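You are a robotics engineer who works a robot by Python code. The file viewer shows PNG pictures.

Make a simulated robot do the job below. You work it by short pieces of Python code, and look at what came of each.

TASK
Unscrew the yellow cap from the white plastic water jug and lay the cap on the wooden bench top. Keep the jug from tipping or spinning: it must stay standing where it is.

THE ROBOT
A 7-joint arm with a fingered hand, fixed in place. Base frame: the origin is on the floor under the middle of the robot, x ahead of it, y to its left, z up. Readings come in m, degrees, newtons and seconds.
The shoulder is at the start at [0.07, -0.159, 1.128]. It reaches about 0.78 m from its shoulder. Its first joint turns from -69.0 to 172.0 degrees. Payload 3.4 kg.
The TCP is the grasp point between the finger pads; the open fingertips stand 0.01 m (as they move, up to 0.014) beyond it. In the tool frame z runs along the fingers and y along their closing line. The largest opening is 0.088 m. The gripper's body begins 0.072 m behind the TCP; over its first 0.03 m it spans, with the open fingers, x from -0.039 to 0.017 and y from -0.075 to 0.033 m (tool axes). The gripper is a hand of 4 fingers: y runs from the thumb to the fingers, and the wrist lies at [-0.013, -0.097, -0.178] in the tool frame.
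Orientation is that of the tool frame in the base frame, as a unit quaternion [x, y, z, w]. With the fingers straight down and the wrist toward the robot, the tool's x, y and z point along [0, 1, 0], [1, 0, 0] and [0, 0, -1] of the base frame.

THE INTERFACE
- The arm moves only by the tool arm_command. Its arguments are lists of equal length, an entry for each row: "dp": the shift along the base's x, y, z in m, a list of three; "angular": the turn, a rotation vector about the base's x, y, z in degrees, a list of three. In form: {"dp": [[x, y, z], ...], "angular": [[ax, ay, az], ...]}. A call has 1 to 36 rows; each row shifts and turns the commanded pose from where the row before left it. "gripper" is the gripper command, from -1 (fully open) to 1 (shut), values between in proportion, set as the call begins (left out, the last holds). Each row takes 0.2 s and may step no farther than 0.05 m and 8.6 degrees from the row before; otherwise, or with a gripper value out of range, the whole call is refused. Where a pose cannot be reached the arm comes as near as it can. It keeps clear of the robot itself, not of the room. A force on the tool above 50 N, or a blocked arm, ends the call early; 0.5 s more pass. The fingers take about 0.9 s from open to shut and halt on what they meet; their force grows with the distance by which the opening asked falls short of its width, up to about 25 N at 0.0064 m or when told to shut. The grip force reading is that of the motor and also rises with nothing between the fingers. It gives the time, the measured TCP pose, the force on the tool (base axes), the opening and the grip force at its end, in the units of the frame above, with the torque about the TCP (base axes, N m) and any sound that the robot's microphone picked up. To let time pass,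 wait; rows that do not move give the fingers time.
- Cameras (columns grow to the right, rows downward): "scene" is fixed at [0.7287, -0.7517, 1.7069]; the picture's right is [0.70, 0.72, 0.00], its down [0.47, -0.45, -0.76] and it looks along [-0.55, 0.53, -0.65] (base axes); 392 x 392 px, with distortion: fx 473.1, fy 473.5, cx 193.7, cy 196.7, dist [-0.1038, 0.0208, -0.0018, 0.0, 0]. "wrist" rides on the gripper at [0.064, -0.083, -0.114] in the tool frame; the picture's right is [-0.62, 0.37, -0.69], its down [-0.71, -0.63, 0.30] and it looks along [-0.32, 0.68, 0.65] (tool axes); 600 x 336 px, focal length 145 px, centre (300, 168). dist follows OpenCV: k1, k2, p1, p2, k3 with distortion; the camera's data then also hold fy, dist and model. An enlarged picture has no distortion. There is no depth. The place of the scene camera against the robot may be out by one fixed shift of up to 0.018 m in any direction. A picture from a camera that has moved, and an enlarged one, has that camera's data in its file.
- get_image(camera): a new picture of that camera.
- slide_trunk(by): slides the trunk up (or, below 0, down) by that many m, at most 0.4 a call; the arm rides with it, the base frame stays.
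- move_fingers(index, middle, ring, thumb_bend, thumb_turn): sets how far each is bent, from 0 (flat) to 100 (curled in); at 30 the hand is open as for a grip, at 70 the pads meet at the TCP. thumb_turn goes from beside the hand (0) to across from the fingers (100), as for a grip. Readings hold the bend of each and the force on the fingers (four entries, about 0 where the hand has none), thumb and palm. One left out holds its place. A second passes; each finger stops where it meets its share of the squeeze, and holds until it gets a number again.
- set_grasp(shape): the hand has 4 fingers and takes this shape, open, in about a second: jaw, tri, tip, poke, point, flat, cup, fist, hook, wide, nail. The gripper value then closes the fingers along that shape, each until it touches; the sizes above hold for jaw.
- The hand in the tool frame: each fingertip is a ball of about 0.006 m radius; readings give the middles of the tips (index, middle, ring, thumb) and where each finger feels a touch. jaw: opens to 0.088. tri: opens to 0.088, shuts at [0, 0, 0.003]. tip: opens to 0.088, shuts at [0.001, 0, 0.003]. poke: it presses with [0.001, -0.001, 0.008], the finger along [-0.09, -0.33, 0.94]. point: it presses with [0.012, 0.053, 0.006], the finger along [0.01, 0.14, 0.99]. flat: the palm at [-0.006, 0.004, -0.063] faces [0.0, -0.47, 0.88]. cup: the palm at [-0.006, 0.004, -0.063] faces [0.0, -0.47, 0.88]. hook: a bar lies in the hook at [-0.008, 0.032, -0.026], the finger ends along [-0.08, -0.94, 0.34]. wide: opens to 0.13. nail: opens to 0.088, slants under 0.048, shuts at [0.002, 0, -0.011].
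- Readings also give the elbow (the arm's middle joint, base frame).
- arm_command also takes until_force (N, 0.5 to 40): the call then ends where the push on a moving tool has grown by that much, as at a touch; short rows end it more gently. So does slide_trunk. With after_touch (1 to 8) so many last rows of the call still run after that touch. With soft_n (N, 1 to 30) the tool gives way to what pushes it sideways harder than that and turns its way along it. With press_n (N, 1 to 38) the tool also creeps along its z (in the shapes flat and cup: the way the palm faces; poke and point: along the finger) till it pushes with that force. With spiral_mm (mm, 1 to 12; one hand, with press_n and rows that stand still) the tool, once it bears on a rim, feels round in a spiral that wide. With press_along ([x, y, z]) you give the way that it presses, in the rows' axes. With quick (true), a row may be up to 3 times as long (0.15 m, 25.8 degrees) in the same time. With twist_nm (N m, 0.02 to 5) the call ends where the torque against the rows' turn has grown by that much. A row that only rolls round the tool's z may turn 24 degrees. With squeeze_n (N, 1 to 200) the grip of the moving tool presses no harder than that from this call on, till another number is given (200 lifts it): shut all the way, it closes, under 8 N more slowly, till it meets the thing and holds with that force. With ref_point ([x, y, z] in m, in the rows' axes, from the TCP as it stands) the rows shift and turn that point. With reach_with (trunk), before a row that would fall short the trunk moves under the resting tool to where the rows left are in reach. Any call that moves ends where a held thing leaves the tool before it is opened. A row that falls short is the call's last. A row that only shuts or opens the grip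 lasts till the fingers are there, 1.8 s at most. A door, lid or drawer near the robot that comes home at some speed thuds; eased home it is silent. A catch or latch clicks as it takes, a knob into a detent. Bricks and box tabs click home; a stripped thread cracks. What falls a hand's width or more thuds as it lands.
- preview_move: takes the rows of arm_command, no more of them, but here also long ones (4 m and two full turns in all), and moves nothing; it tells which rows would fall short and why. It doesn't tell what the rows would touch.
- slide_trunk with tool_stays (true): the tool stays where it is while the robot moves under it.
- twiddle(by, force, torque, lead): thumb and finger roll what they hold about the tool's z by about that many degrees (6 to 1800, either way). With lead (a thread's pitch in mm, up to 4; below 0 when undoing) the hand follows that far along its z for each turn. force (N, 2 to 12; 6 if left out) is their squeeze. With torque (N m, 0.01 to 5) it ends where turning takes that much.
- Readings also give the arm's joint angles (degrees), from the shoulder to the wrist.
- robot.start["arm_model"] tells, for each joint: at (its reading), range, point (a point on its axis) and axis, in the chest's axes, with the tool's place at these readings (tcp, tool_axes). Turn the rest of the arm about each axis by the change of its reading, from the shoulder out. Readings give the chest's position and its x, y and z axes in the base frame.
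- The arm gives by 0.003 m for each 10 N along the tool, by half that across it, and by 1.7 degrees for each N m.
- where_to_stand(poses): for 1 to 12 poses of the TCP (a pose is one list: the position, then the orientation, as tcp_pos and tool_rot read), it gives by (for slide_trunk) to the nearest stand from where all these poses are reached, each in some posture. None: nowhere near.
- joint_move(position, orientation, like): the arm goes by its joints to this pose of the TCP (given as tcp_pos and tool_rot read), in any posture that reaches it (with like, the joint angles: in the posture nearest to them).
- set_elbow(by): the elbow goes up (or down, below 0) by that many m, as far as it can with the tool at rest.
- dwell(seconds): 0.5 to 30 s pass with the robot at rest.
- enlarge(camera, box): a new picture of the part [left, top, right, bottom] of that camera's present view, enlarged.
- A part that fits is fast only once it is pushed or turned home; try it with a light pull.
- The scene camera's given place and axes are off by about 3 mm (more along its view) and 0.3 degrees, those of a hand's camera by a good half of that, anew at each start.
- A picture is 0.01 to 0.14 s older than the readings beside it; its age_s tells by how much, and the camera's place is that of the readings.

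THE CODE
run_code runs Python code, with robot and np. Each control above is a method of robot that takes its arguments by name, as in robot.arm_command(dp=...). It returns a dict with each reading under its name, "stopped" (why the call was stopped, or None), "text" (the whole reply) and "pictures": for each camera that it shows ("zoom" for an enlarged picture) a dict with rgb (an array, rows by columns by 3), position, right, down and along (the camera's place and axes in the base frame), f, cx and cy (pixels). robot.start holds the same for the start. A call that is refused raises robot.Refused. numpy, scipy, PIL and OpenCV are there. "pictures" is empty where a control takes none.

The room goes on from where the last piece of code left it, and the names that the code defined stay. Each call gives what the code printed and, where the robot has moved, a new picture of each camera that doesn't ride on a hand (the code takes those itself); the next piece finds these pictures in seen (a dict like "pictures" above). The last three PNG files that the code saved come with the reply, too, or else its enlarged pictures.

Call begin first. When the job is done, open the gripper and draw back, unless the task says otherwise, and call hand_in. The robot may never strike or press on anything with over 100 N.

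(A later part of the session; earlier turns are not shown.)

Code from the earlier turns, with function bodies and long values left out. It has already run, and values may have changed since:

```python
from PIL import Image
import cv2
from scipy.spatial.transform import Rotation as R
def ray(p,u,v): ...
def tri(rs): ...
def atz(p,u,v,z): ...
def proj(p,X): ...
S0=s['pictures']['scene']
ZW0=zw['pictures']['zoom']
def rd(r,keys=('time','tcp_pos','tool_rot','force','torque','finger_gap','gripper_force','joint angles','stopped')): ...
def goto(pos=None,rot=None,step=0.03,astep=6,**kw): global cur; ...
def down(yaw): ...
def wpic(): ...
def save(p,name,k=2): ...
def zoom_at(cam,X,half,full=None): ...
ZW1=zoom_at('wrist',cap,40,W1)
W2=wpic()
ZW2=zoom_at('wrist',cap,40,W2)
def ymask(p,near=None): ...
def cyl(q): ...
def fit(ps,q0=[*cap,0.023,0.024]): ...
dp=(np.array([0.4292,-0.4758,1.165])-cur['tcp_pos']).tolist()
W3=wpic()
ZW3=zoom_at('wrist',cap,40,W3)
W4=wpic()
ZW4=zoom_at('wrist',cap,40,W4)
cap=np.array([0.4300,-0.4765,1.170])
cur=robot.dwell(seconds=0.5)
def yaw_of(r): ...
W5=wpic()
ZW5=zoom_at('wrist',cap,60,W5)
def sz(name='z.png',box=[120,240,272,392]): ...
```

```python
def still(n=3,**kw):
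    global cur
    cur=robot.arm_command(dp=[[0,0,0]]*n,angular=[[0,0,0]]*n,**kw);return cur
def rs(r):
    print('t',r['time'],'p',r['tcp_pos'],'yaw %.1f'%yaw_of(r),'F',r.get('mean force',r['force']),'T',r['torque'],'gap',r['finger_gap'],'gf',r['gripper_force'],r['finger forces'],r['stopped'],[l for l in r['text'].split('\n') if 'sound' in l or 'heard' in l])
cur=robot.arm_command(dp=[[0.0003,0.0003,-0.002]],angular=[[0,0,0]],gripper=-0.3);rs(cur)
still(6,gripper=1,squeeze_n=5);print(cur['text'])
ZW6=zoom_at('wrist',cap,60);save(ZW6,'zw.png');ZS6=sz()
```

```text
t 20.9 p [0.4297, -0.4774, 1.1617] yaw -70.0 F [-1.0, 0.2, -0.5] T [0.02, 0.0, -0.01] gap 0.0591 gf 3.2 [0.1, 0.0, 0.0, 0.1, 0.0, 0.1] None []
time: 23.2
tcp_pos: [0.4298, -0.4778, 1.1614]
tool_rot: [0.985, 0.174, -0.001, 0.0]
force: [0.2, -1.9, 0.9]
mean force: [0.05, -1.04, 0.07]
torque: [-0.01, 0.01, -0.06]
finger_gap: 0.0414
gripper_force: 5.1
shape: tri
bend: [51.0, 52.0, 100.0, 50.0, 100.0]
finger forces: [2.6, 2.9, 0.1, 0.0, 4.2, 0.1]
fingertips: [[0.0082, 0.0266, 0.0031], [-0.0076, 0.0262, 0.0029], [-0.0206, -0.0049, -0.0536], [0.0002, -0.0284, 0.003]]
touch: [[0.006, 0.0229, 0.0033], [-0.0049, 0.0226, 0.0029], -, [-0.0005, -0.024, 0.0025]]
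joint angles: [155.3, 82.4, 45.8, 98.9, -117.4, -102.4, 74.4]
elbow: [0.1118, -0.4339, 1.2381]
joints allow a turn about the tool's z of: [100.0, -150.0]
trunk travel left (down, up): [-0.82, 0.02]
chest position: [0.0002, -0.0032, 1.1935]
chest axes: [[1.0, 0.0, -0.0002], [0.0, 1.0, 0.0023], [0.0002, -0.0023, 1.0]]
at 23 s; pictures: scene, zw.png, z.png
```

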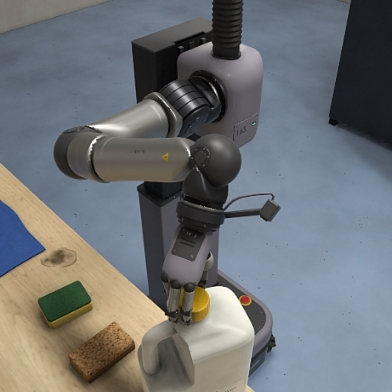

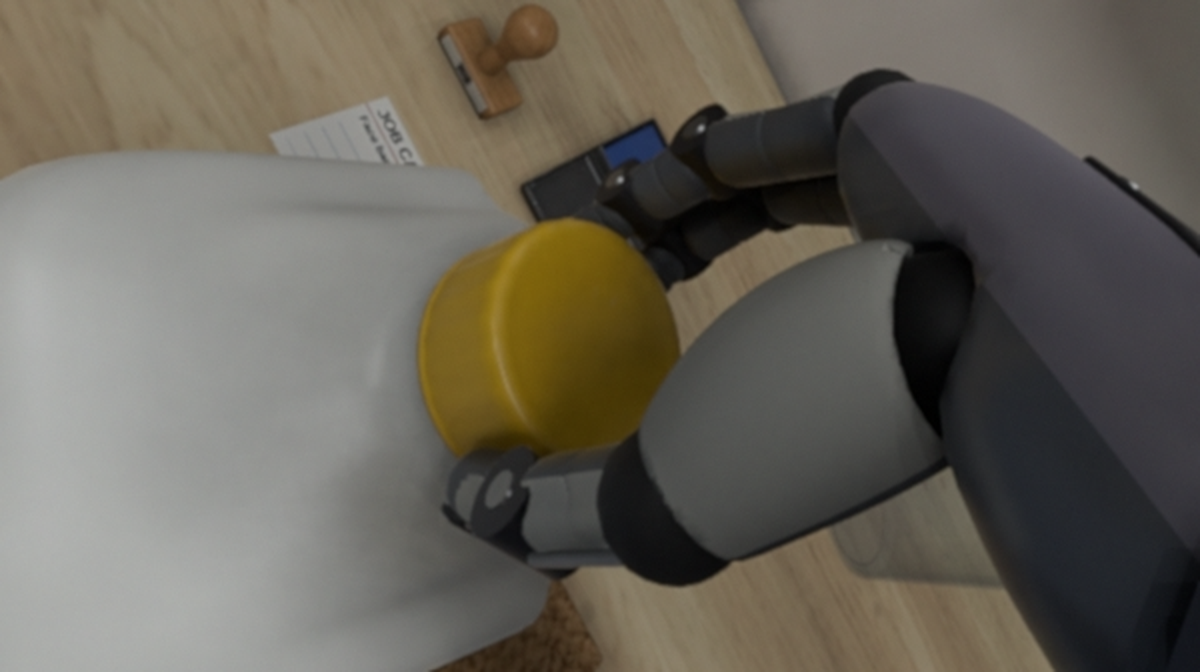

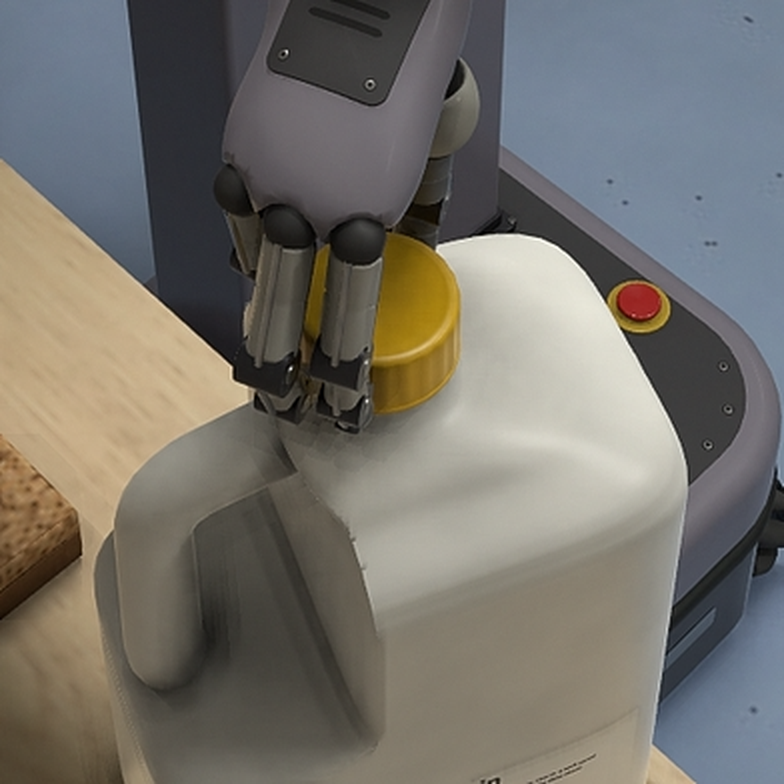

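```python
BOX=[120,240,272,392]
def g8(p): return cv2.GaussianBlur(cv2.cvtColor(p['rgb'],cv2.COLOR_RGB2GRAY),(0,0),0.8)
REF=g8(ZS6)
patches={'handle':(52,290,112,350),'corner':(165,340,205,385),'right':(315,215,350,265),'label':(230,345,330,388)}
def jugshift():
    p=robot.enlarge(camera='scene',box=BOX)['pictures']['zoom'];g=g8(p);o={}
    gp=cv2.copyMakeBorder(g,30,30,30,30,cv2.BORDER_REPLICATE)
    for k,(l,t,r,b) in patches.items():
        m=cv2.matchTemplate(gp[t:b+60,l:r+60],REF[t:b,l:r],cv2.TM_CCOEFF_NORMED)
        _,v,_,loc=cv2.minMaxLoc(m);o[k]=(loc[0]-30,loc[1]-30,round(v,2))
    return o,p
still(5,gripper=1,squeeze_n=200);rs(cur);print(cur['fingertips'],jugshift()[0])
for i in range(4):
    cur=robot.arm_command(dp=[[0,0,0]]*4,angular=[[0,0,1.5]]*2+[[0,0,0]]*2);rs(cur)
    o,p=jugshift();print('   ',cur['fingertips'],o)
    if max(abs(v[0])+abs(v[1]) for v in o.values())>4: break
save(p,'z.png');save(zoom_at('wrist',cap,60),'zw.png')
```

```text
t 24.5 p [0.4298, -0.4778, 1.1614] yaw -70.0 F [-0.11, -1.24, 0.03] T [0.01, 0.02, -0.02] gap 0.0355 gf 17.3 [9.6, 9.8, 0.1, 0.0, 17.8, 0.0] None []
[[0.008, 0.0261, 0.0026], [-0.0079, 0.0245, 0.0029], [-0.0206, -0.0034, -0.0556], [0.001, -0.0275, 0.0037]] {'handle': (0, 0, 1.0), 'corner': (0, 0, 1.0), 'right': (0, 0, 1.0), 'label': (0, 0, 1.0)}
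t 25.4 p [0.4302, -0.4787, 1.1613] yaw -67.2 F [-1.06, -1.07, -0.12] T [0.03, 0.02, -0.15] gap 0.0339 gf 25.2 [13.3, 14.6, 0.0, 0.1, 25.3, 0.0] None []
    [[0.0068, 0.0253, 0.003], [-0.0078, 0.0236, 0.0027], [-0.0206, -0.0034, -0.0556], [0.0023, -0.0273, 0.0029]] {'handle': (0, 0, 1.0), 'corner': (0, 0, 1.0), 'right': (0, 0, 1.0), 'label': (0, 0, 1.0)}
t 26.3 p [0.4305, -0.4787, 1.1614] yaw -64.5 F [-1.27, -2.53, 0.19] T [-0.03, 0.04, -0.28] gap 0.0337 gf 24.7 [12.2, 14.7, 0.0, 0.0, 25.0, 0.0] None []
    [[0.0061, 0.0246, 0.003], [-0.0078, 0.0236, 0.0027], [-0.0206, -0.0034, -0.0556], [0.0033, -0.0274, 0.0028]] {'handle': (0, 0, 1.0), 'corner': (0, 0, 1.0), 'right': (0, 0, 1.0), 'label': (0, 0, 1.0)}
t 27.6 p [0.4305, -0.4788, 1.1615] yaw -61.6 F [-1.19, -1.38, -0.12] T [0.0, 0.04, -0.51] gap 0.0337 gf 24.9 [11.0, 14.3, 0.0, 0.0, 26.0, 0.1] None []
    [[0.0064, 0.0258, 0.0028], [-0.0078, 0.0236, 0.0027], [-0.0206, -0.0034, -0.0556], [0.0033, -0.0274, 0.0028]] {'handle': (0, 0, 1.0), 'corner': (0, 0, 1.0), 'right': (0, 0, 1.0), 'label': (0, 0, 1.0)}
t 28.7 p [0.4293, -0.479, 1.1617] yaw -58.9 F [-0.48, -0.68, -0.09] T [-0.02, 0.0, -0.47] gap 0.0336 gf 25.3 [10.1, 14.7, 0.0, 0.0, 27.0, 0.1] None []
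    [[0.0072, 0.0245, 0.0021], [-0.0074, 0.0233, 0.0045], [-0.0206, -0.0034, -0.0556], [0.001, -0.0267, 0.0031]] {'handle': (0, 0, 1.0), 'corner': (0, 0, 1.0), 'right': (0, 0, 1.0), 'label': (0, 0, 1.0)}
at 29 s; pictures: scene, z.png, zw.png
```

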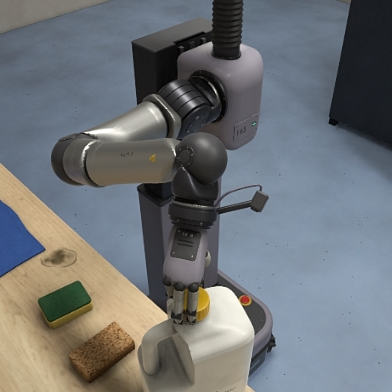

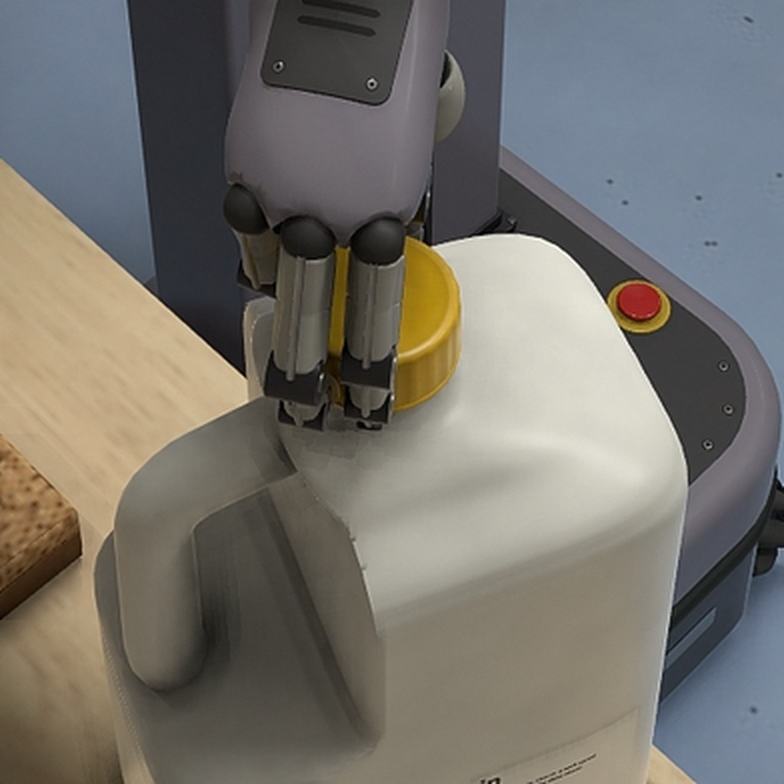

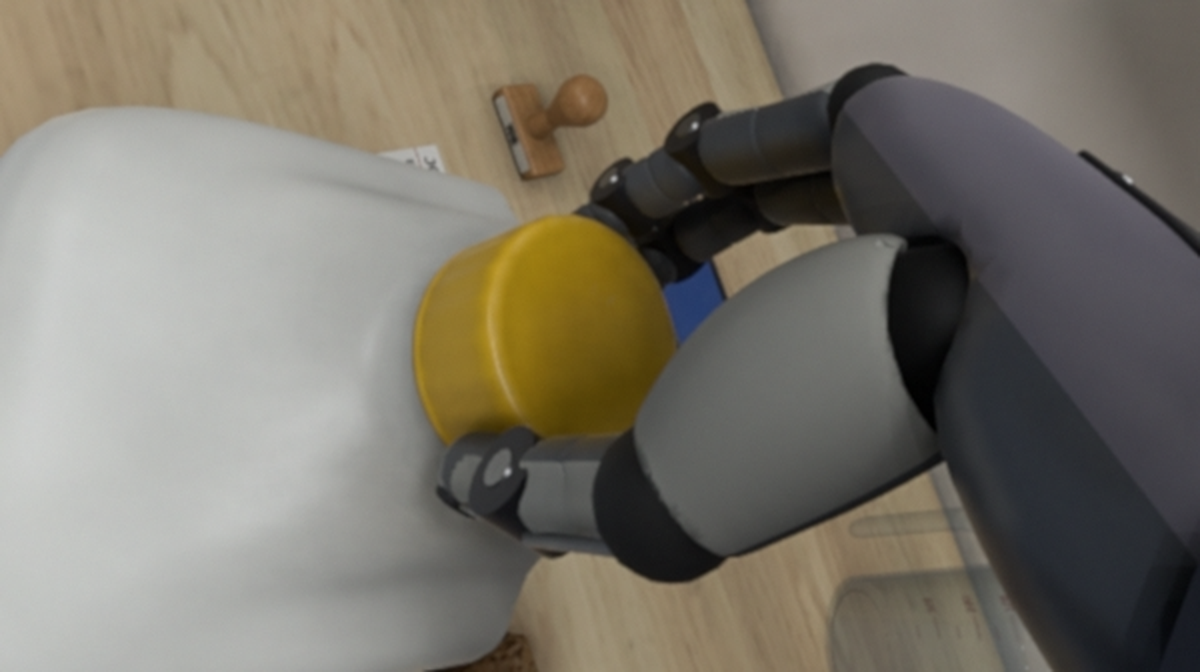

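```python
for i in range(6):
    cur=robot.arm_command(dp=[[0,0,0]]*4,angular=[[0,0,2.5]]*2+[[0,0,0]]*2);rs(cur)
    o,p=jugshift();print('   ',cur['fingertips'],o)
    if max(abs(v[0])+abs(v[1]) for v in o.values())>4: break
save(p,'z.png');save(zoom_at('wrist',cap,60),'zw.png')
```

```text
t 30.1 p [0.4327, -0.4776, 1.1602] yaw -52.6 F [4.79, 2.02, -0.01] T [-0.03, -0.05, 0.06] gap 0.0325 gf 24.7 [12.8, 12.0, 0.0, 0.0, 23.0, 0.0] None []
    [[0.0096, 0.0232, 0.0024], [-0.0055, 0.0246, 0.0028], [-0.0206, -0.0034, -0.0556], [-0.0083, -0.0277, 0.0021]] {'handle': (0, 0, 0.99), 'corner': (0, 0, 1.0), 'right': (0, 0, 1.0), 'label': (0, 0, 1.0)}
t 31.1 p [0.4305, -0.4787, 1.161] yaw -47.7 F [1.85, -1.26, 0.35] T [0.02, 0.0, 0.07] gap 0.0329 gf 24.5 [14.0, 13.1, 0.1, 0.0, 22.2, 0.0] None []
    [[0.0087, 0.0254, 0.0032], [-0.0074, 0.0239, 0.0033], [-0.0206, -0.0034, -0.0556], [-0.0007, -0.0273, 0.0021]] {'handle': (0, 0, 0.99), 'corner': (0, 0, 1.0), 'right': (0, 0, 1.0), 'label': (0, 0, 1.0)}
t 32.0 p [0.4293, -0.4792, 1.1613] yaw -43.2 F [1.34, -3.52, 1.13] T [-0.01, 0.02, -0.03] gap 0.0333 gf 24.8 [13.9, 14.1, 0.0, 0.0, 22.5, 0.0] None []
    [[0.0069, 0.0249, 0.0027], [-0.0074, 0.0239, 0.0033], [-0.0206, -0.0034, -0.0556], [0.0012, -0.0276, 0.002]] {'handle': (0, 0, 0.99), 'corner': (0, 0, 1.0), 'right': (0, 0, 1.0), 'label': (0, 0, 1.0)}
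t 32.9 p [0.4293, -0.4794, 1.1613] yaw -38.2 F [1.53, -3.92, 1.02] T [0.02, -0.01, -0.12] gap 0.0338 gf 24.7 [13.1, 14.0, 0.0, 0.0, 23.1, 0.0] None []
    [[0.0064, 0.0261, 0.0035], [-0.0074, 0.0239, 0.0033], [-0.0206, -0.0034, -0.0556], [0.0047, -0.0268, 0.0013]] {'handle': (0, 0, 0.98), 'corner': (0, 0, 1.0), 'right': (0, 0, 1.0), 'label': (0, 0, 1.0)}
t 33.8 p [0.4314, -0.4785, 1.1609] yaw -33.0 F [2.44, -2.59, 0.34] T [-0.02, -0.05, -0.07] gap 0.0339 gf 24.8 [12.1, 16.1, 0.1, 0.1, 24.0, 0.0] None []
    [[0.0067, 0.0247, 0.0029], [-0.0074, 0.0239, 0.0033], [-0.0206, -0.0034, -0.0556], [0.0007, -0.0269, 0.003]] {'handle': (0, 1, 0.96), 'corner': (0, 0, 1.0), 'right': (0, 0, 1.0), 'label': (0, 0, 1.0)}
t 34.8 p [0.4313, -0.4781, 1.161] yaw -28.2 F [2.93, -1.13, 0.55] T [-0.01, -0.02, -0.03] gap 0.0333 gf 25.4 [12.1, 14.8, 0.0, 0.1, 23.3, 0.0] None []
    [[0.009, 0.025, 0.0031], [-0.0069, 0.0251, 0.0032], [-0.0206, -0.0034, -0.0556], [-0.0013, -0.0264, 0.0025]] {'handle': (0, 1, 0.94), 'corner': (0, 0, 1.0), 'right': (0, 0, 1.0), 'label': (0, 0, 1.0)}
at 35 s; pictures: scene, z.png, zw.png
```

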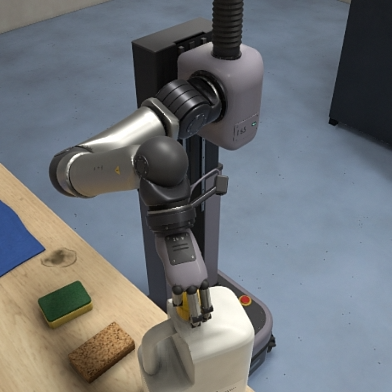

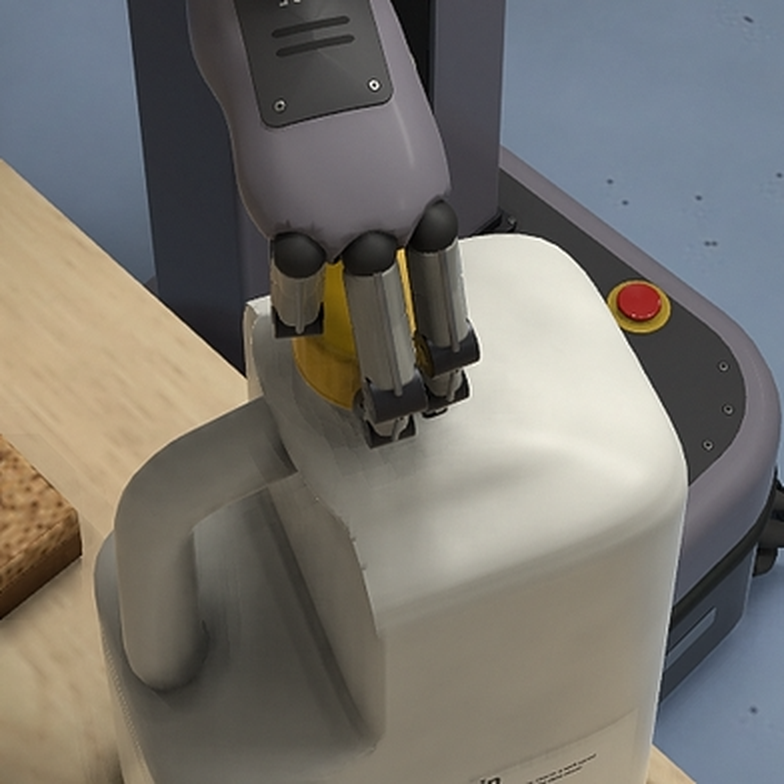

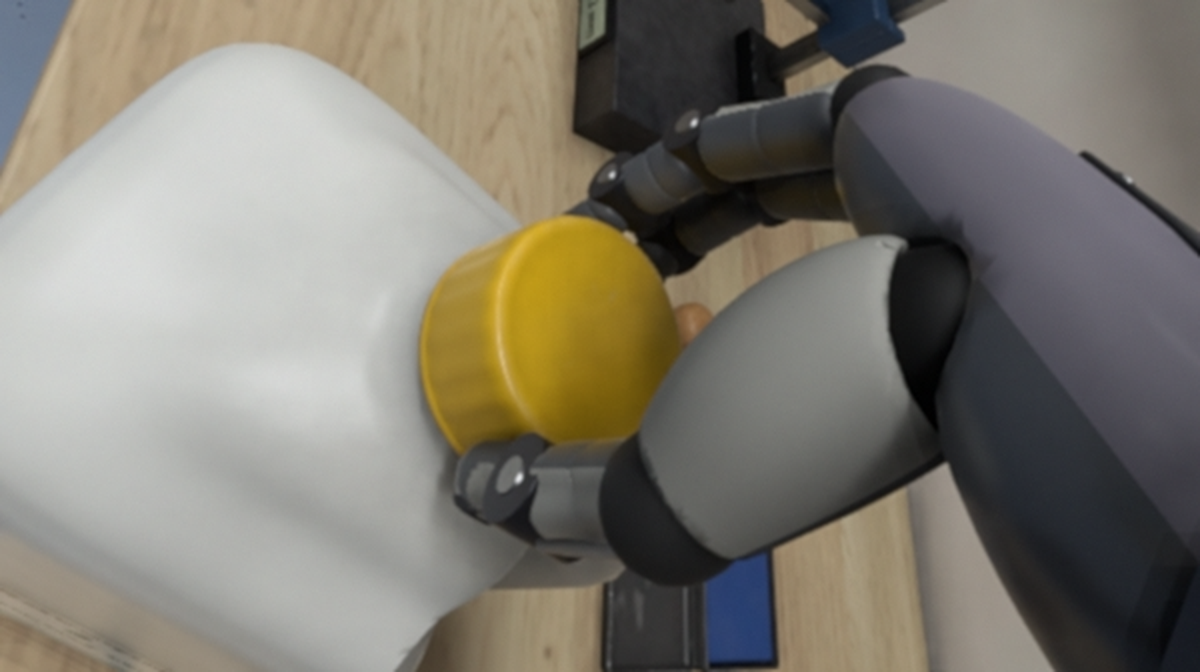

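```python
still(4,gripper=1,squeeze_n=10);rs(cur)
def turn(deg,pitch=0.0035,per=4):
    global cur
    n=int(np.ceil(abs(deg)/per))
    cur=robot.arm_command(dp=[[0,0,pitch*deg/360/n]]*n+[[0,0,0]]*3,angular=[[0,0,deg/n]]*n+[[0,0,0]]*3);return cur
for i in range(3):
    turn(20);rs(cur);o,p=jugshift();print('   ',cur['fingertips'],cur['joint angles'],o)
    if max(abs(o[k][0])+abs(o[k][1]) for k in('corner','right','label'))>4 or np.linalg.norm(cur['mean force'])>7: break
save(p,'z.png');save(zoom_at('wrist',cap,60),'zw.png');print(cur['text'])
```

```text
t 35.9 p [0.4313, -0.4782, 1.1612] yaw -28.2 F [2.63, -1.81, 0.41] T [-0.02, -0.03, 0.05] gap 0.0383 gf 10.9 [6.9, 7.9, 0.1, 0.0, 10.0, 0.0] None []
t 37.6 p [0.4312, -0.479, 1.1608] yaw -7.9 F [4.0, -1.63, 0.83] T [0.02, 0.0, -0.04] gap 0.0386 gf 10.4 [6.0, 7.5, 0.1, 0.0, 9.3, 0.1] None []
    [[0.0084, 0.0262, 0.0037], [-0.0078, 0.0249, 0.003], [-0.0206, -0.0034, -0.0556], [0.0008, -0.027, 0.0019]] [159.3, 96.3, 52.7, 93.6, -98.5, -84.9, 5.4] {'handle': (-3, 1, 0.83), 'corner': (0, 0, 1.0), 'right': (0, 0, 1.0), 'label': (0, 0, 1.0)}
t 39.3 p [0.4312, -0.4781, 1.1617] yaw 12.2 F [3.52, -0.9, 0.62] T [-0.02, 0.02, -0.07] gap 0.0386 gf 10.2 [5.6, 7.6, 0.1, 0.1, 9.5, 0.1] None []
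    [[0.0084, 0.0262, 0.0037], [-0.0078, 0.0249, 0.003], [-0.0206, -0.0034, -0.0556], [0.0003, -0.0264, 0.0031]] [159.2, 93.6, 51.0, 84.7, -83.9, -84.0, -18.7] {'handle': (-3, 1, 0.83), 'corner': (0, 0, 1.0), 'right': (0, 0, 1.0), 'label': (0, 0, 1.0)}
t 41.0 p [0.4316, -0.4777, 1.1618] yaw 32.3 F [3.61, -1.35, 2.01] T [0.0, 0.03, -0.03] gap 0.0386 gf 9.8 [5.4, 7.8, 0.0, 0.0, 9.6, 0.1] None []
    [[0.0084, 0.0262, 0.0037], [-0.0078, 0.0249, 0.003], [-0.0206, -0.0034, -0.0556], [0.0003, -0.0264, 0.0031]] [155.9, 86.7, 47.4, 72.9, -67.0, -86.4, -43.3] {'handle': (-30, 30, 0.82), 'corner': (0, 0, 1.0), 'right': (0, 0, 1.0), 'label': (0, 0, 1.0)}
time: 41.0
tcp_pos: [0.4316, -0.4777, 1.1618]
tool_rot: [0.483, 0.876, 0.005, 0.002]
force: [3.5, -0.9, 2.1]
mean force: [3.61, -1.35, 2.01]
torque: [0.0, 0.03, -0.03]
finger_gap: 0.0386
gripper_force: 9.8
shape: tri
bend: [51.0, 52.0, 100.0, 52.0, 100.0]
finger forces: [5.4, 7.8, 0.0, 0.0, 9.6, 0.1]
fingertips: [[0.0084, 0.0262, 0.0037], [-0.0078, 0.0249, 0.003], [-0.0206, -0.0034, -0.0556], [0.0003, -0.0264, 0.0031]]
touch: [[0.0057, 0.0217, 0.0036], [-0.0056, 0.0219, 0.0031], -, [-0.0001, -0.0251, 0.0031]]
joint angles: [155.9, 86.7, 47.4, 72.9, -67.0, -86.4, -43.3]
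elbow: [0.1037, -0.4361, 1.2262]
joints allow a turn about the tool's z of: [200.0, -50.0]
trunk travel left (down, up): [-0.824, 0.016]
chest position: [-0.0001, -0.003, 1.1993]
chest axes: [[1.0, 0.0, -0.0009], [0.0, 1.0, 0.0022], [0.0009, -0.0022, 1.0]]
at 41 s; pictures: scene, z.png, zw.png
```

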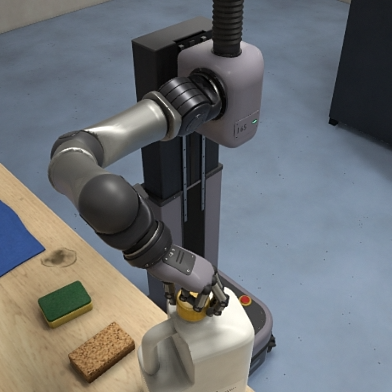

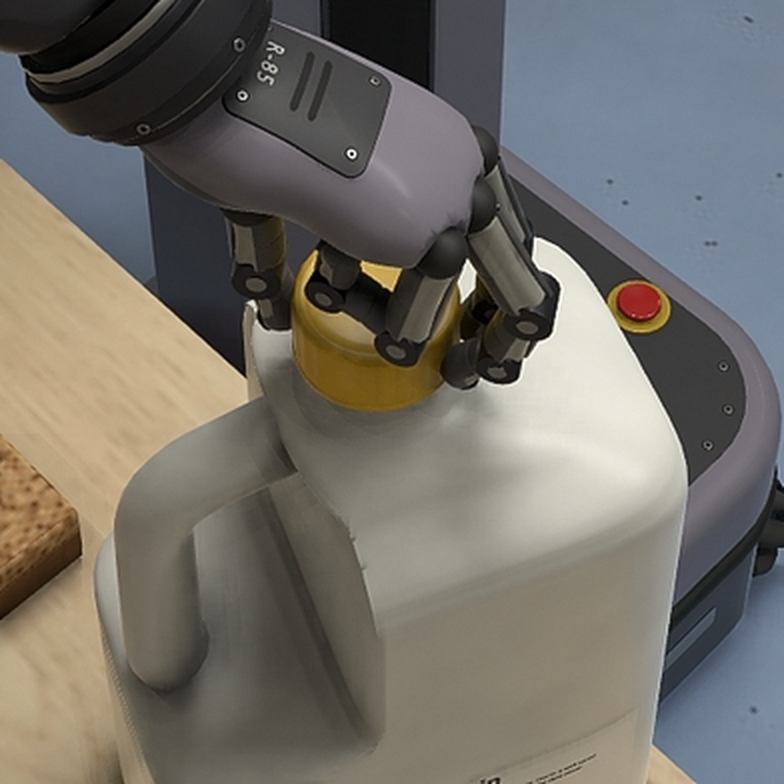

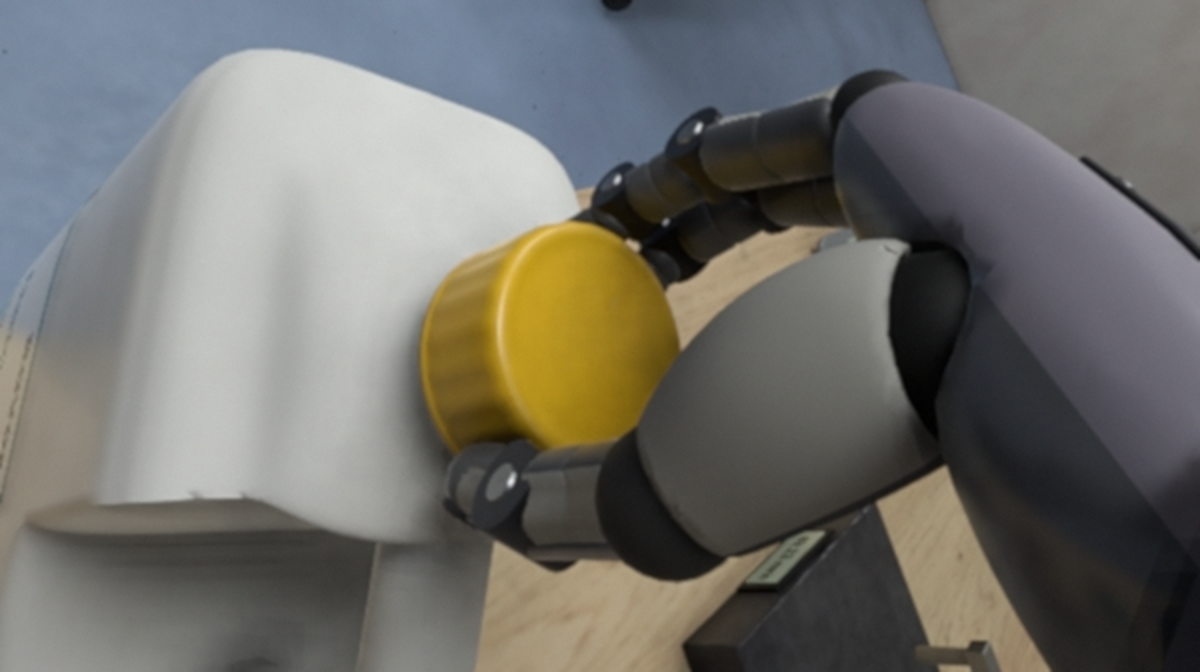

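```python
patches.pop('handle')
still(4,gripper=-0.55);rs(cur)
c2=np.array([0.4320,-0.4782,1.1625])
goto(c2,down(-75),astep=8);still(2);rs(cur)
goto(c2,down(-75));still(2);rs(cur)
still(7,gripper=1,squeeze_n=10);rs(cur);print(cur['fingertips']);o,p=jugshift();print(o)
save(p,'z.png')
```

```text
t 43.2 p [0.4298, -0.4779, 1.1626] yaw 32.3 F [0.93, -0.2, 0.39] T [-0.01, 0.03, 0.03] gap 0.07 gf 0.0 [0.0, 0.0, 0.0, 0.0, 0.0, 0.1] None []
t 47.2 p [0.433, -0.4778, 1.1607] yaw -75.3 F [-0.12, 0.13, -0.07] T [0.01, -0.02, 0.04] gap 0.0699 gf 0.1 [0.0, 0.1, 0.0, 0.0, 0.0, 0.1] None []
t 48.4 p [0.4315, -0.4782, 1.1637] yaw -74.8 F [0.39, -0.05, -0.24] T [0.0, -0.01, 0.02] gap 0.0699 gf 0.0 [0.0, 0.1, 0.0, 0.0, 0.0, 0.1] None []
t 51.7 p [0.4315, -0.4797, 1.1612] yaw -74.8 F [0.12, -0.84, 0.04] T [-0.01, -0.03, -0.04] gap 0.0398 gf 6.8 [5.0, 5.8, 0.1, 0.1, 8.4, 0.0] None []
[[0.0067, 0.0239, 0.0029], [-0.0066, 0.0242, 0.0028], [-0.0213, -0.0051, -0.0547], [0.0002, -0.0297, 0.0015]]
{'corner': (0, 0, 1.0), 'right': (0, 0, 1.0), 'label': (0, 0, 1.0)}
at 52 s; pictures: scene, z.png
```

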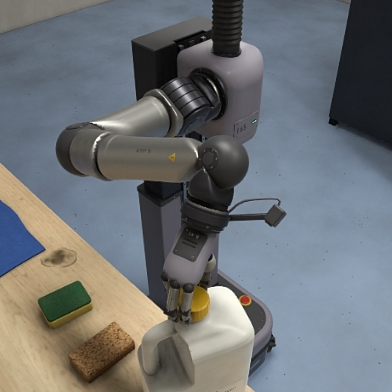

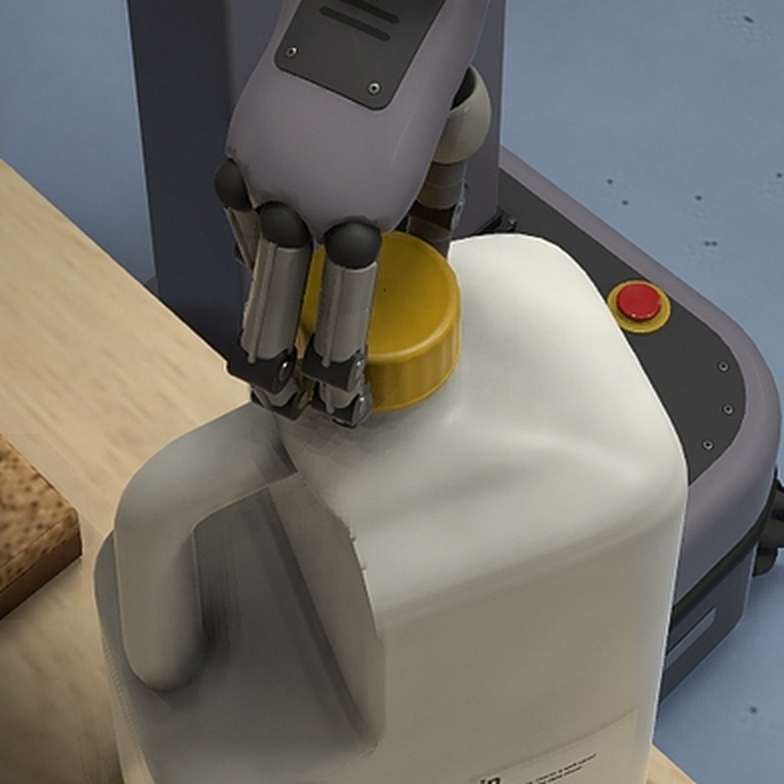

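```python
def jug_ok():
    o,p=jugshift()
    good=[v for v in o.values() if v[2]>0.9]
    return all(abs(v[0])+abs(v[1])<=3 for v in good),o,p
def stroke(total,n=5,pitch=0.0035):
    global cur
    for i in range(n):
        F=np.array(cur.get('mean force',cur['force']))
        c=np.clip(F*np.array([0.0003,0.0003,0.0003]),-0.0015,0.0015)
        d=total/n;m=int(np.ceil(d/5))
        cur=robot.arm_command(dp=[list((c+[0,0,pitch*d/360])/m)]*m+[[0,0,0]]*3,angular=[[0,0,d/m]]*m+[[0,0,0]]*3)
        rs(cur);ok,o,p=jug_ok()
        if not ok or np.linalg.norm(cur['mean force'])>8 or cur['stopped']: print('HALT',o);return False,p
    print(o,cur['fingertips']);return True,p
def pulltest():
    global cur
    z0=cur['tcp_pos'][2]
    cur=robot.arm_command(dp=[[0,0,0.001]]*2+[[0,0,0]]*3,angular=[[0,0,0]]*5,until_force=4);print('pull',end=' ');rs(cur)
ok,p=stroke(110)
if ok: pulltest()
save(jugshift()[1],'z.png');save(zoom_at('wrist',cap,60),'zw.png')
```

```text
t 53.5 p [0.4325, -0.4782, 1.1637] yaw -53.0 F [1.3, -1.41, 0.01] T [-0.03, 0.02, -0.08] gap 0.0391 gf 9.8 [5.0, 5.5, 0.1, 0.1, 8.3, 0.1] None []
t 55.2 p [0.4334, -0.4793, 1.1627] yaw -31.1 F [1.45, 1.78, -0.01] T [-0.05, -0.03, -0.05] gap 0.0384 gf 9.9 [5.2, 5.2, 0.0, 0.0, 9.5, 0.0] None []
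t 56.9 p [0.4321, -0.478, 1.1631] yaw -8.9 F [1.96, 2.31, -0.07] T [0.0, -0.06, -0.05] gap 0.0383 gf 10.2 [5.3, 5.5, 0.0, 0.0, 9.2, 0.1] None []
t 58.6 p [0.4325, -0.4769, 1.1641] yaw 13.2 F [0.13, 3.5, 1.24] T [-0.01, 0.01, -0.1] gap 0.038 gf 9.5 [5.5, 5.4, 0.0, 0.1, 9.3, 0.1] None []
t 60.3 p [0.4317, -0.476, 1.1648] yaw 34.8 F [-0.12, 4.13, -0.38] T [0.03, 0.01, -0.06] gap 0.0379 gf 9.6 [5.8, 5.6, 0.0, 0.0, 8.8, 0.0] None []
{'corner': (0, 0, 1.0), 'right': (0, 0, 1.0), 'label': (0, 0, 1.0)} [[0.0082, 0.0234, 0.0041], [-0.0084, 0.0241, 0.0037], [-0.0213, -0.0051, -0.0547], [-0.0004, -0.0301, 0.0029]]
pull t 61.5 p [0.4316, -0.4759, 1.165] yaw 34.8 F [0.33, 3.15, -1.69] T [-0.01, -0.05, -0.04] gap 0.0379 gf 10.2 [5.6, 5.8, 0.0, 0.0, 8.6, 0.0] None []
at 62 s; pictures: scene, z.png, zw.png
```

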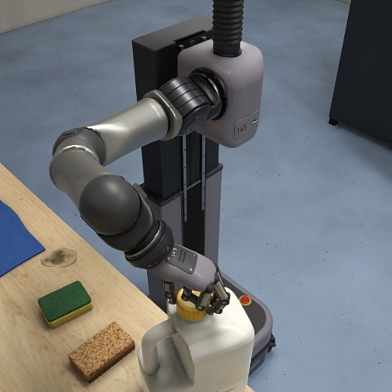

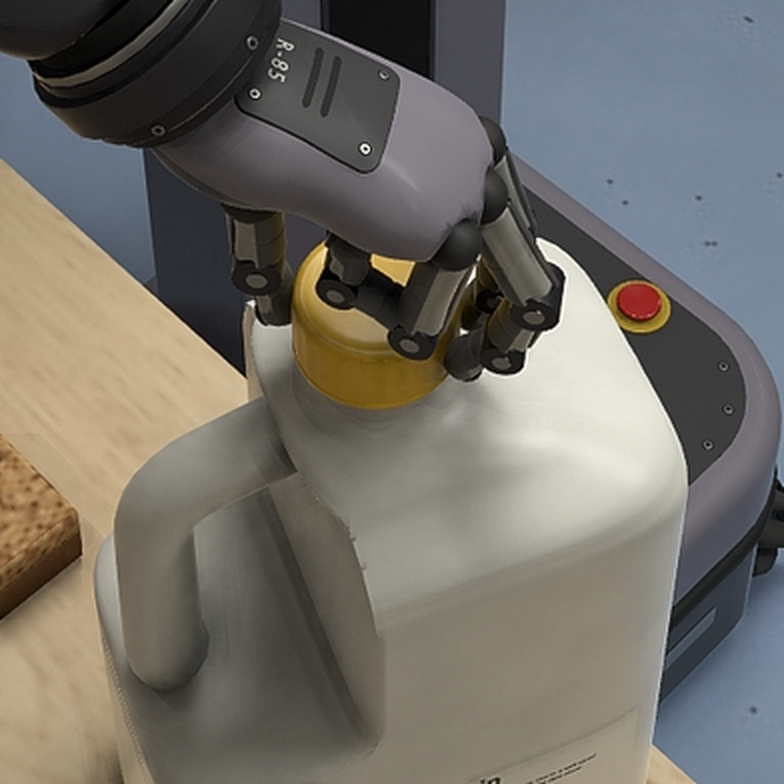

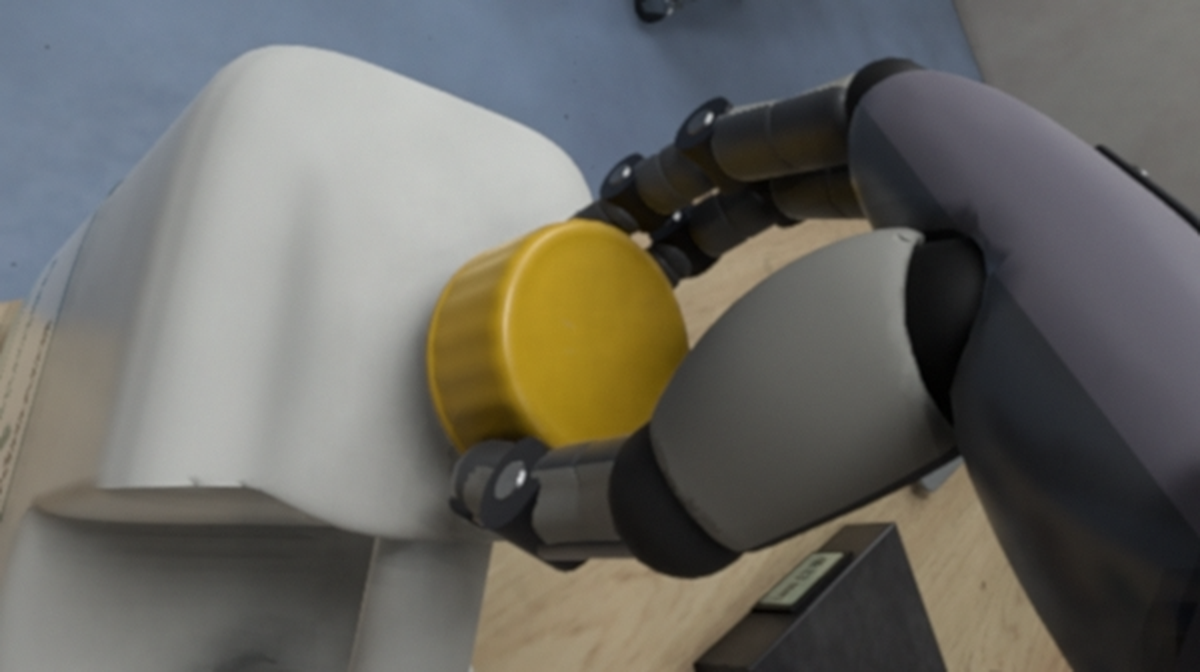

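```python
def regrip(z,yaw=-75,c=(0.4298,-0.4772)):
    global cur
    still(4,gripper=-0.55)
    goto([c[0],c[1],z],down(yaw),astep=8);still(2)
    if np.linalg.norm(np.array(cur['tcp_pos'])-[c[0],c[1],z])>0.0015:
        goto([c[0],c[1],z],down(yaw));still(2)
    rs(cur)
    still(7,gripper=1,squeeze_n=10);still(3);rs(cur);print(cur['fingertips'])
def pulltest():
    global cur
    cur=robot.arm_command(dp=[[0,0,0.001]]*4+[[0,0,0]]*3,angular=[[0,0,0]]*7,until_force=4);print('pull',end=' ');rs(cur)
regrip(1.1640)
ok,p=stroke(110)
if ok: pulltest()
save(jugshift()[1],'z.png');save(zoom_at('wrist',cap,60),'zw.png')
```

```text
t 67.2 p [0.4304, -0.4778, 1.1647] yaw -74.6 F [-0.07, -0.21, -0.17] T [-0.03, 0.01, 0.01] gap 0.07 gf 0.1 [0.0, 0.0, 0.0, 0.1, 0.0, 0.0] None []
t 70.6 p [0.4303, -0.478, 1.1646] yaw -74.6 F [-0.3, -0.49, 0.12] T [0.0, 0.0, -0.02] gap 0.0398 gf 10.2 [4.7, 5.1, 0.1, 0.0, 9.2, 0.1] None []
[[0.0068, 0.0263, 0.0031], [-0.0065, 0.0249, 0.0043], [-0.021, -0.0038, -0.0555], [-0.0002, -0.0278, 0.0025]]
t 72.3 p [0.4291, -0.4778, 1.166] yaw -52.8 F [-0.31, -1.47, 0.17] T [0.0, 0.04, -0.04] gap 0.0397 gf 10.2 [4.9, 4.9, 0.0, 0.0, 9.6, 0.1] None []
t 74.0 p [0.4296, -0.4777, 1.166] yaw -30.8 F [0.55, -1.15, 0.0] T [-0.03, -0.03, -0.04] gap 0.0396 gf 10.3 [5.4, 6.0, 0.0, 0.0, 9.2, 0.0] None []
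t 75.7 p [0.4308, -0.4777, 1.1643] yaw -8.6 F [0.86, 0.19, 0.03] T [-0.01, -0.03, 0.03] gap 0.0397 gf 9.5 [4.9, 6.1, 0.0, 0.0, 9.6, 0.0] None []
t 78.0 p [0.4311, -0.4778, 1.1643] yaw 13.5 F [1.22, 0.13, -0.11] T [-0.01, 0.0, -0.03] gap 0.0397 gf 9.7 [5.4, 6.6, 0.1, 0.0, 9.2, 0.1] None []
t 79.6 p [0.4323, -0.4779, 1.1655] yaw 35.4 F [1.51, 1.92, 0.0] T [-0.01, -0.01, -0.04] gap 0.0397 gf 9.8 [5.5, 5.4, 0.1, 0.0, 8.8, 0.0] None []
{'corner': (0, 0, 1.0), 'right': (0, 0, 1.0), 'label': (0, 0, 1.0)} [[0.0077, 0.0266, 0.0022], [-0.0067, 0.0251, 0.0036], [-0.0208, -0.0031, -0.0542], [-0.0002, -0.0269, 0.0026]]
pull t 81.2 p [0.4306, -0.4785, 1.169] yaw 35.3 F [1.28, 1.51, -0.6] T [-0.02, 0.03, 0.01] gap 0.0396 gf 10.1 [5.8, 5.4, 0.0, 0.0, 9.3, 0.1] None []
at 81 s; pictures: scene, z.png, zw.png
```

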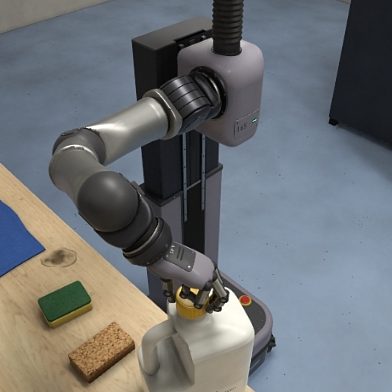

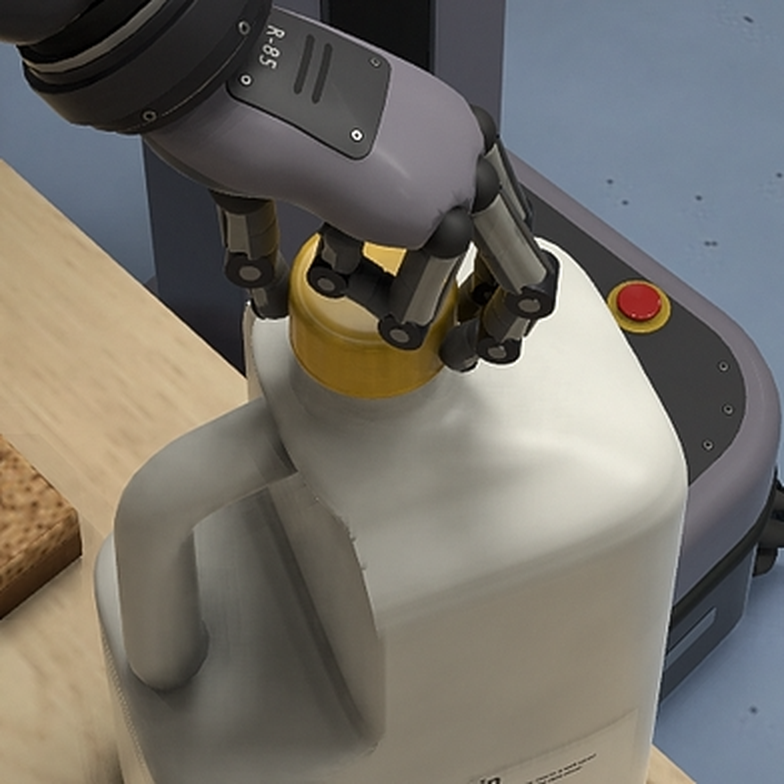

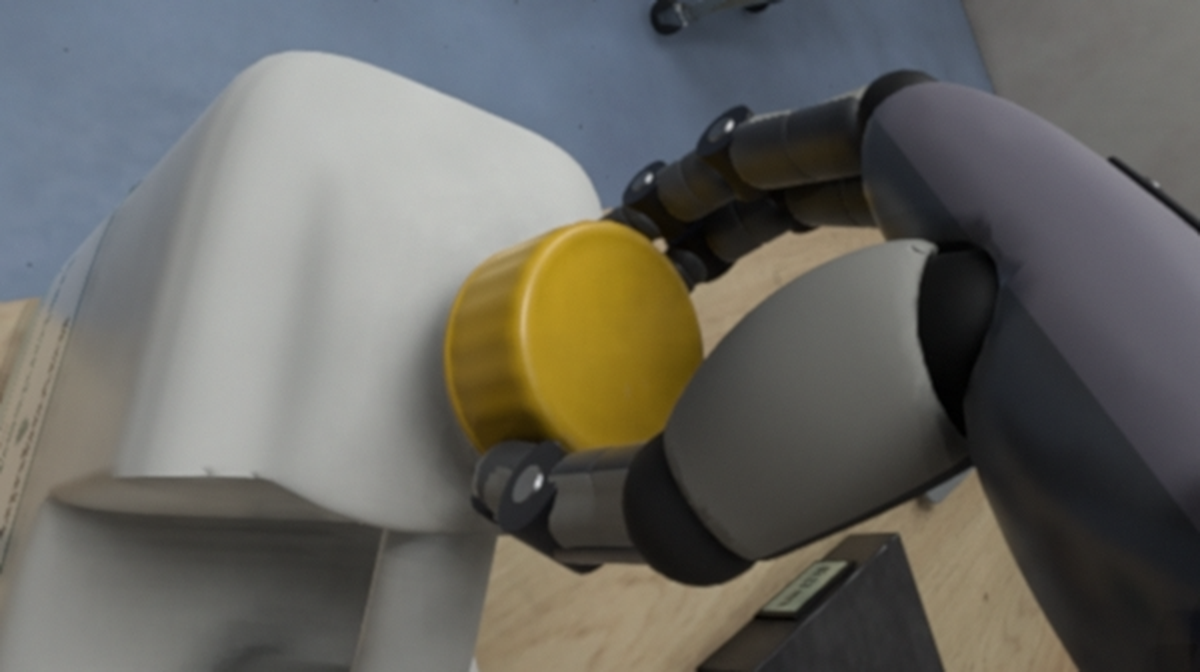

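```python
for i in range(3):
    F=np.array(cur.get('mean force',cur['force']));c=np.clip(F*0.0004,-0.001,0.001);c[2]=0
    cur=robot.arm_command(dp=[list(c/4+[0,0,0.002])]*4+[[0,0,0]]*3,angular=[[0,0,0]]*7,until_force=3);rs(cur)
    if cur['stopped']: break
else:
    cur=robot.arm_command(dp=[[0,0,0.008]]*5+[[0,0,0]]*3,angular=[[0,0,0]]*8,until_force=3);rs(cur)
o,p=jugshift();print(o);save(p,'z.png');W7=wpic();save(W7,'w.png')
```

```text
t 82.8 p [0.4307, -0.4767, 1.176] yaw 35.3 F [-0.28, 0.27, -0.07] T [0.02, 0.0, -0.02] gap 0.0398 gf 10.1 [4.7, 4.9, 0.1, 0.0, 9.4, 0.0] None []
t 84.4 p [0.4302, -0.4778, 1.1855] yaw 35.3 F [0.13, 0.01, -0.44] T [-0.02, 0.0, -0.01] gap 0.0398 gf 9.8 [4.7, 5.0, 0.0, 0.0, 9.6, 0.0] None []
t 86.3 p [0.4311, -0.4771, 1.1933] yaw 35.2 F [0.17, 0.18, -0.23] T [0.02, 0.02, 0.02] gap 0.0398 gf 10.4 [4.7, 5.0, 0.0, 0.0, 9.5, 0.0] None []
t 88.6 p [0.4309, -0.4776, 1.2321] yaw 35.4 F [-0.23, 0.16, 0.3] T [-0.02, 0.0, -0.01] gap 0.0398 gf 10.2 [4.7, 4.6, 0.0, 0.1, 9.3, 0.0] None []
{'corner': (0, 0, 1.0), 'right': (0, 0, 1.0), 'label': (0, 0, 1.0)}
at 89 s; pictures: scene, z.png, w.png
```

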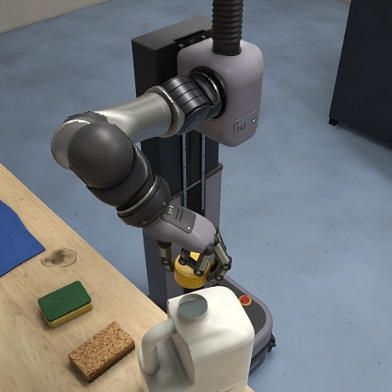

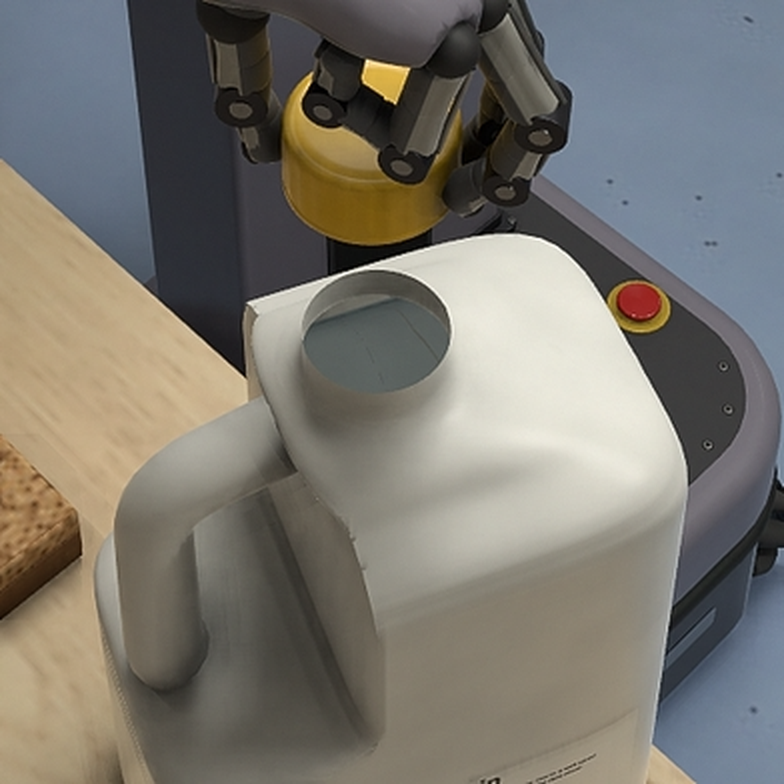

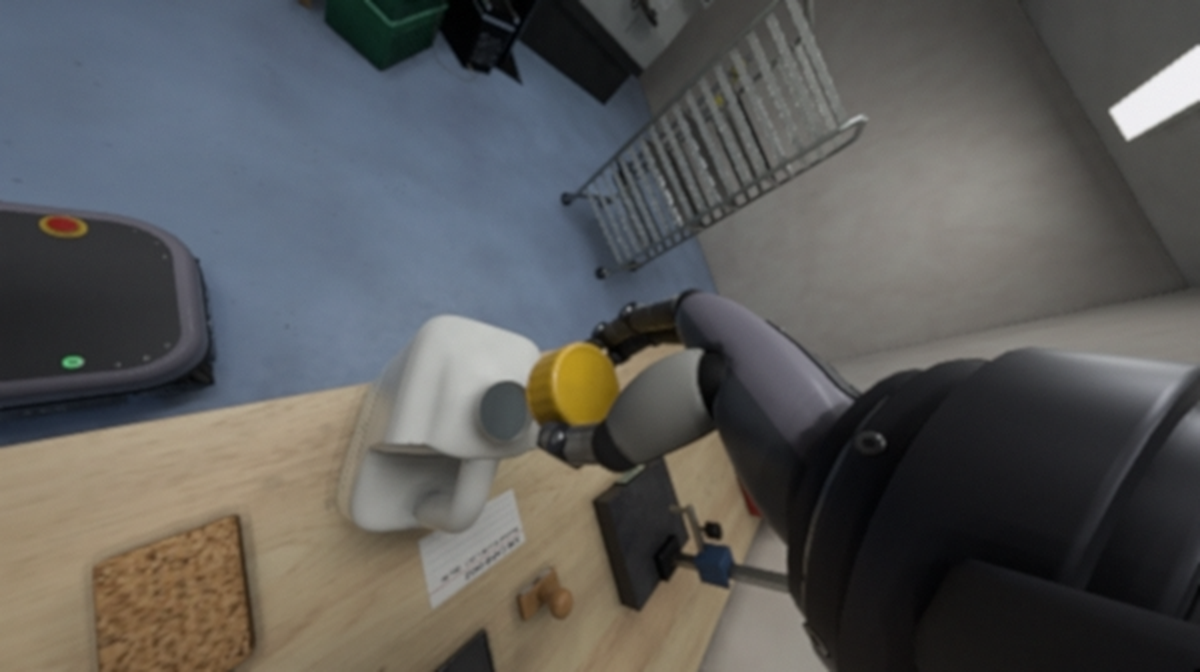

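```python
def ortho(p,z=0.90,x0=-0.3,x1=0.9,y0=-1.1,y1=-0.3,res=0.002):
    xs=np.arange(x0,x1,res);ys=np.arange(y1,y0,-res)
    X,Y=np.meshgrid(xs,ys);P=np.stack([X.ravel(),Y.ravel(),np.full(X.size,z)],1)
    uv=proj(p,P).astype(np.float32);bad=((P-p['position'])@p['along'])<0.05;uv[bad]=-10
    im=cv2.remap(p['rgb'],uv[:,0].reshape(X.shape),uv[:,1].reshape(X.shape),cv2.INTER_CUBIC).copy()
    for x in np.arange(np.ceil(x0*10)/10,x1,0.1):
        u=int((x-x0)/res);cv2.line(im,(u,0),(u,im.shape[0]),(255,0,0),1);cv2.putText(im,'%.1f'%x,(u+2,12),0,0.4,(255,255,0))
    for y in np.arange(np.ceil(y0*10)/10,y1,0.1):
        v=int((y1-y)/res);cv2.line(im,(0,v),(im.shape[1],v),(255,0,0),1);cv2.putText(im,'%.1f'%y,(2,v-2),0,0.4,(255,255,0))
    return im
ims=[ortho(p) for p in (S0,W2,W4,W7)]
Image.fromarray(np.vstack([np.hstack(ims[:2]),np.hstack(ims[2:])])).save('o.png')
```

```text
at 89 s; pictures: o.png
```

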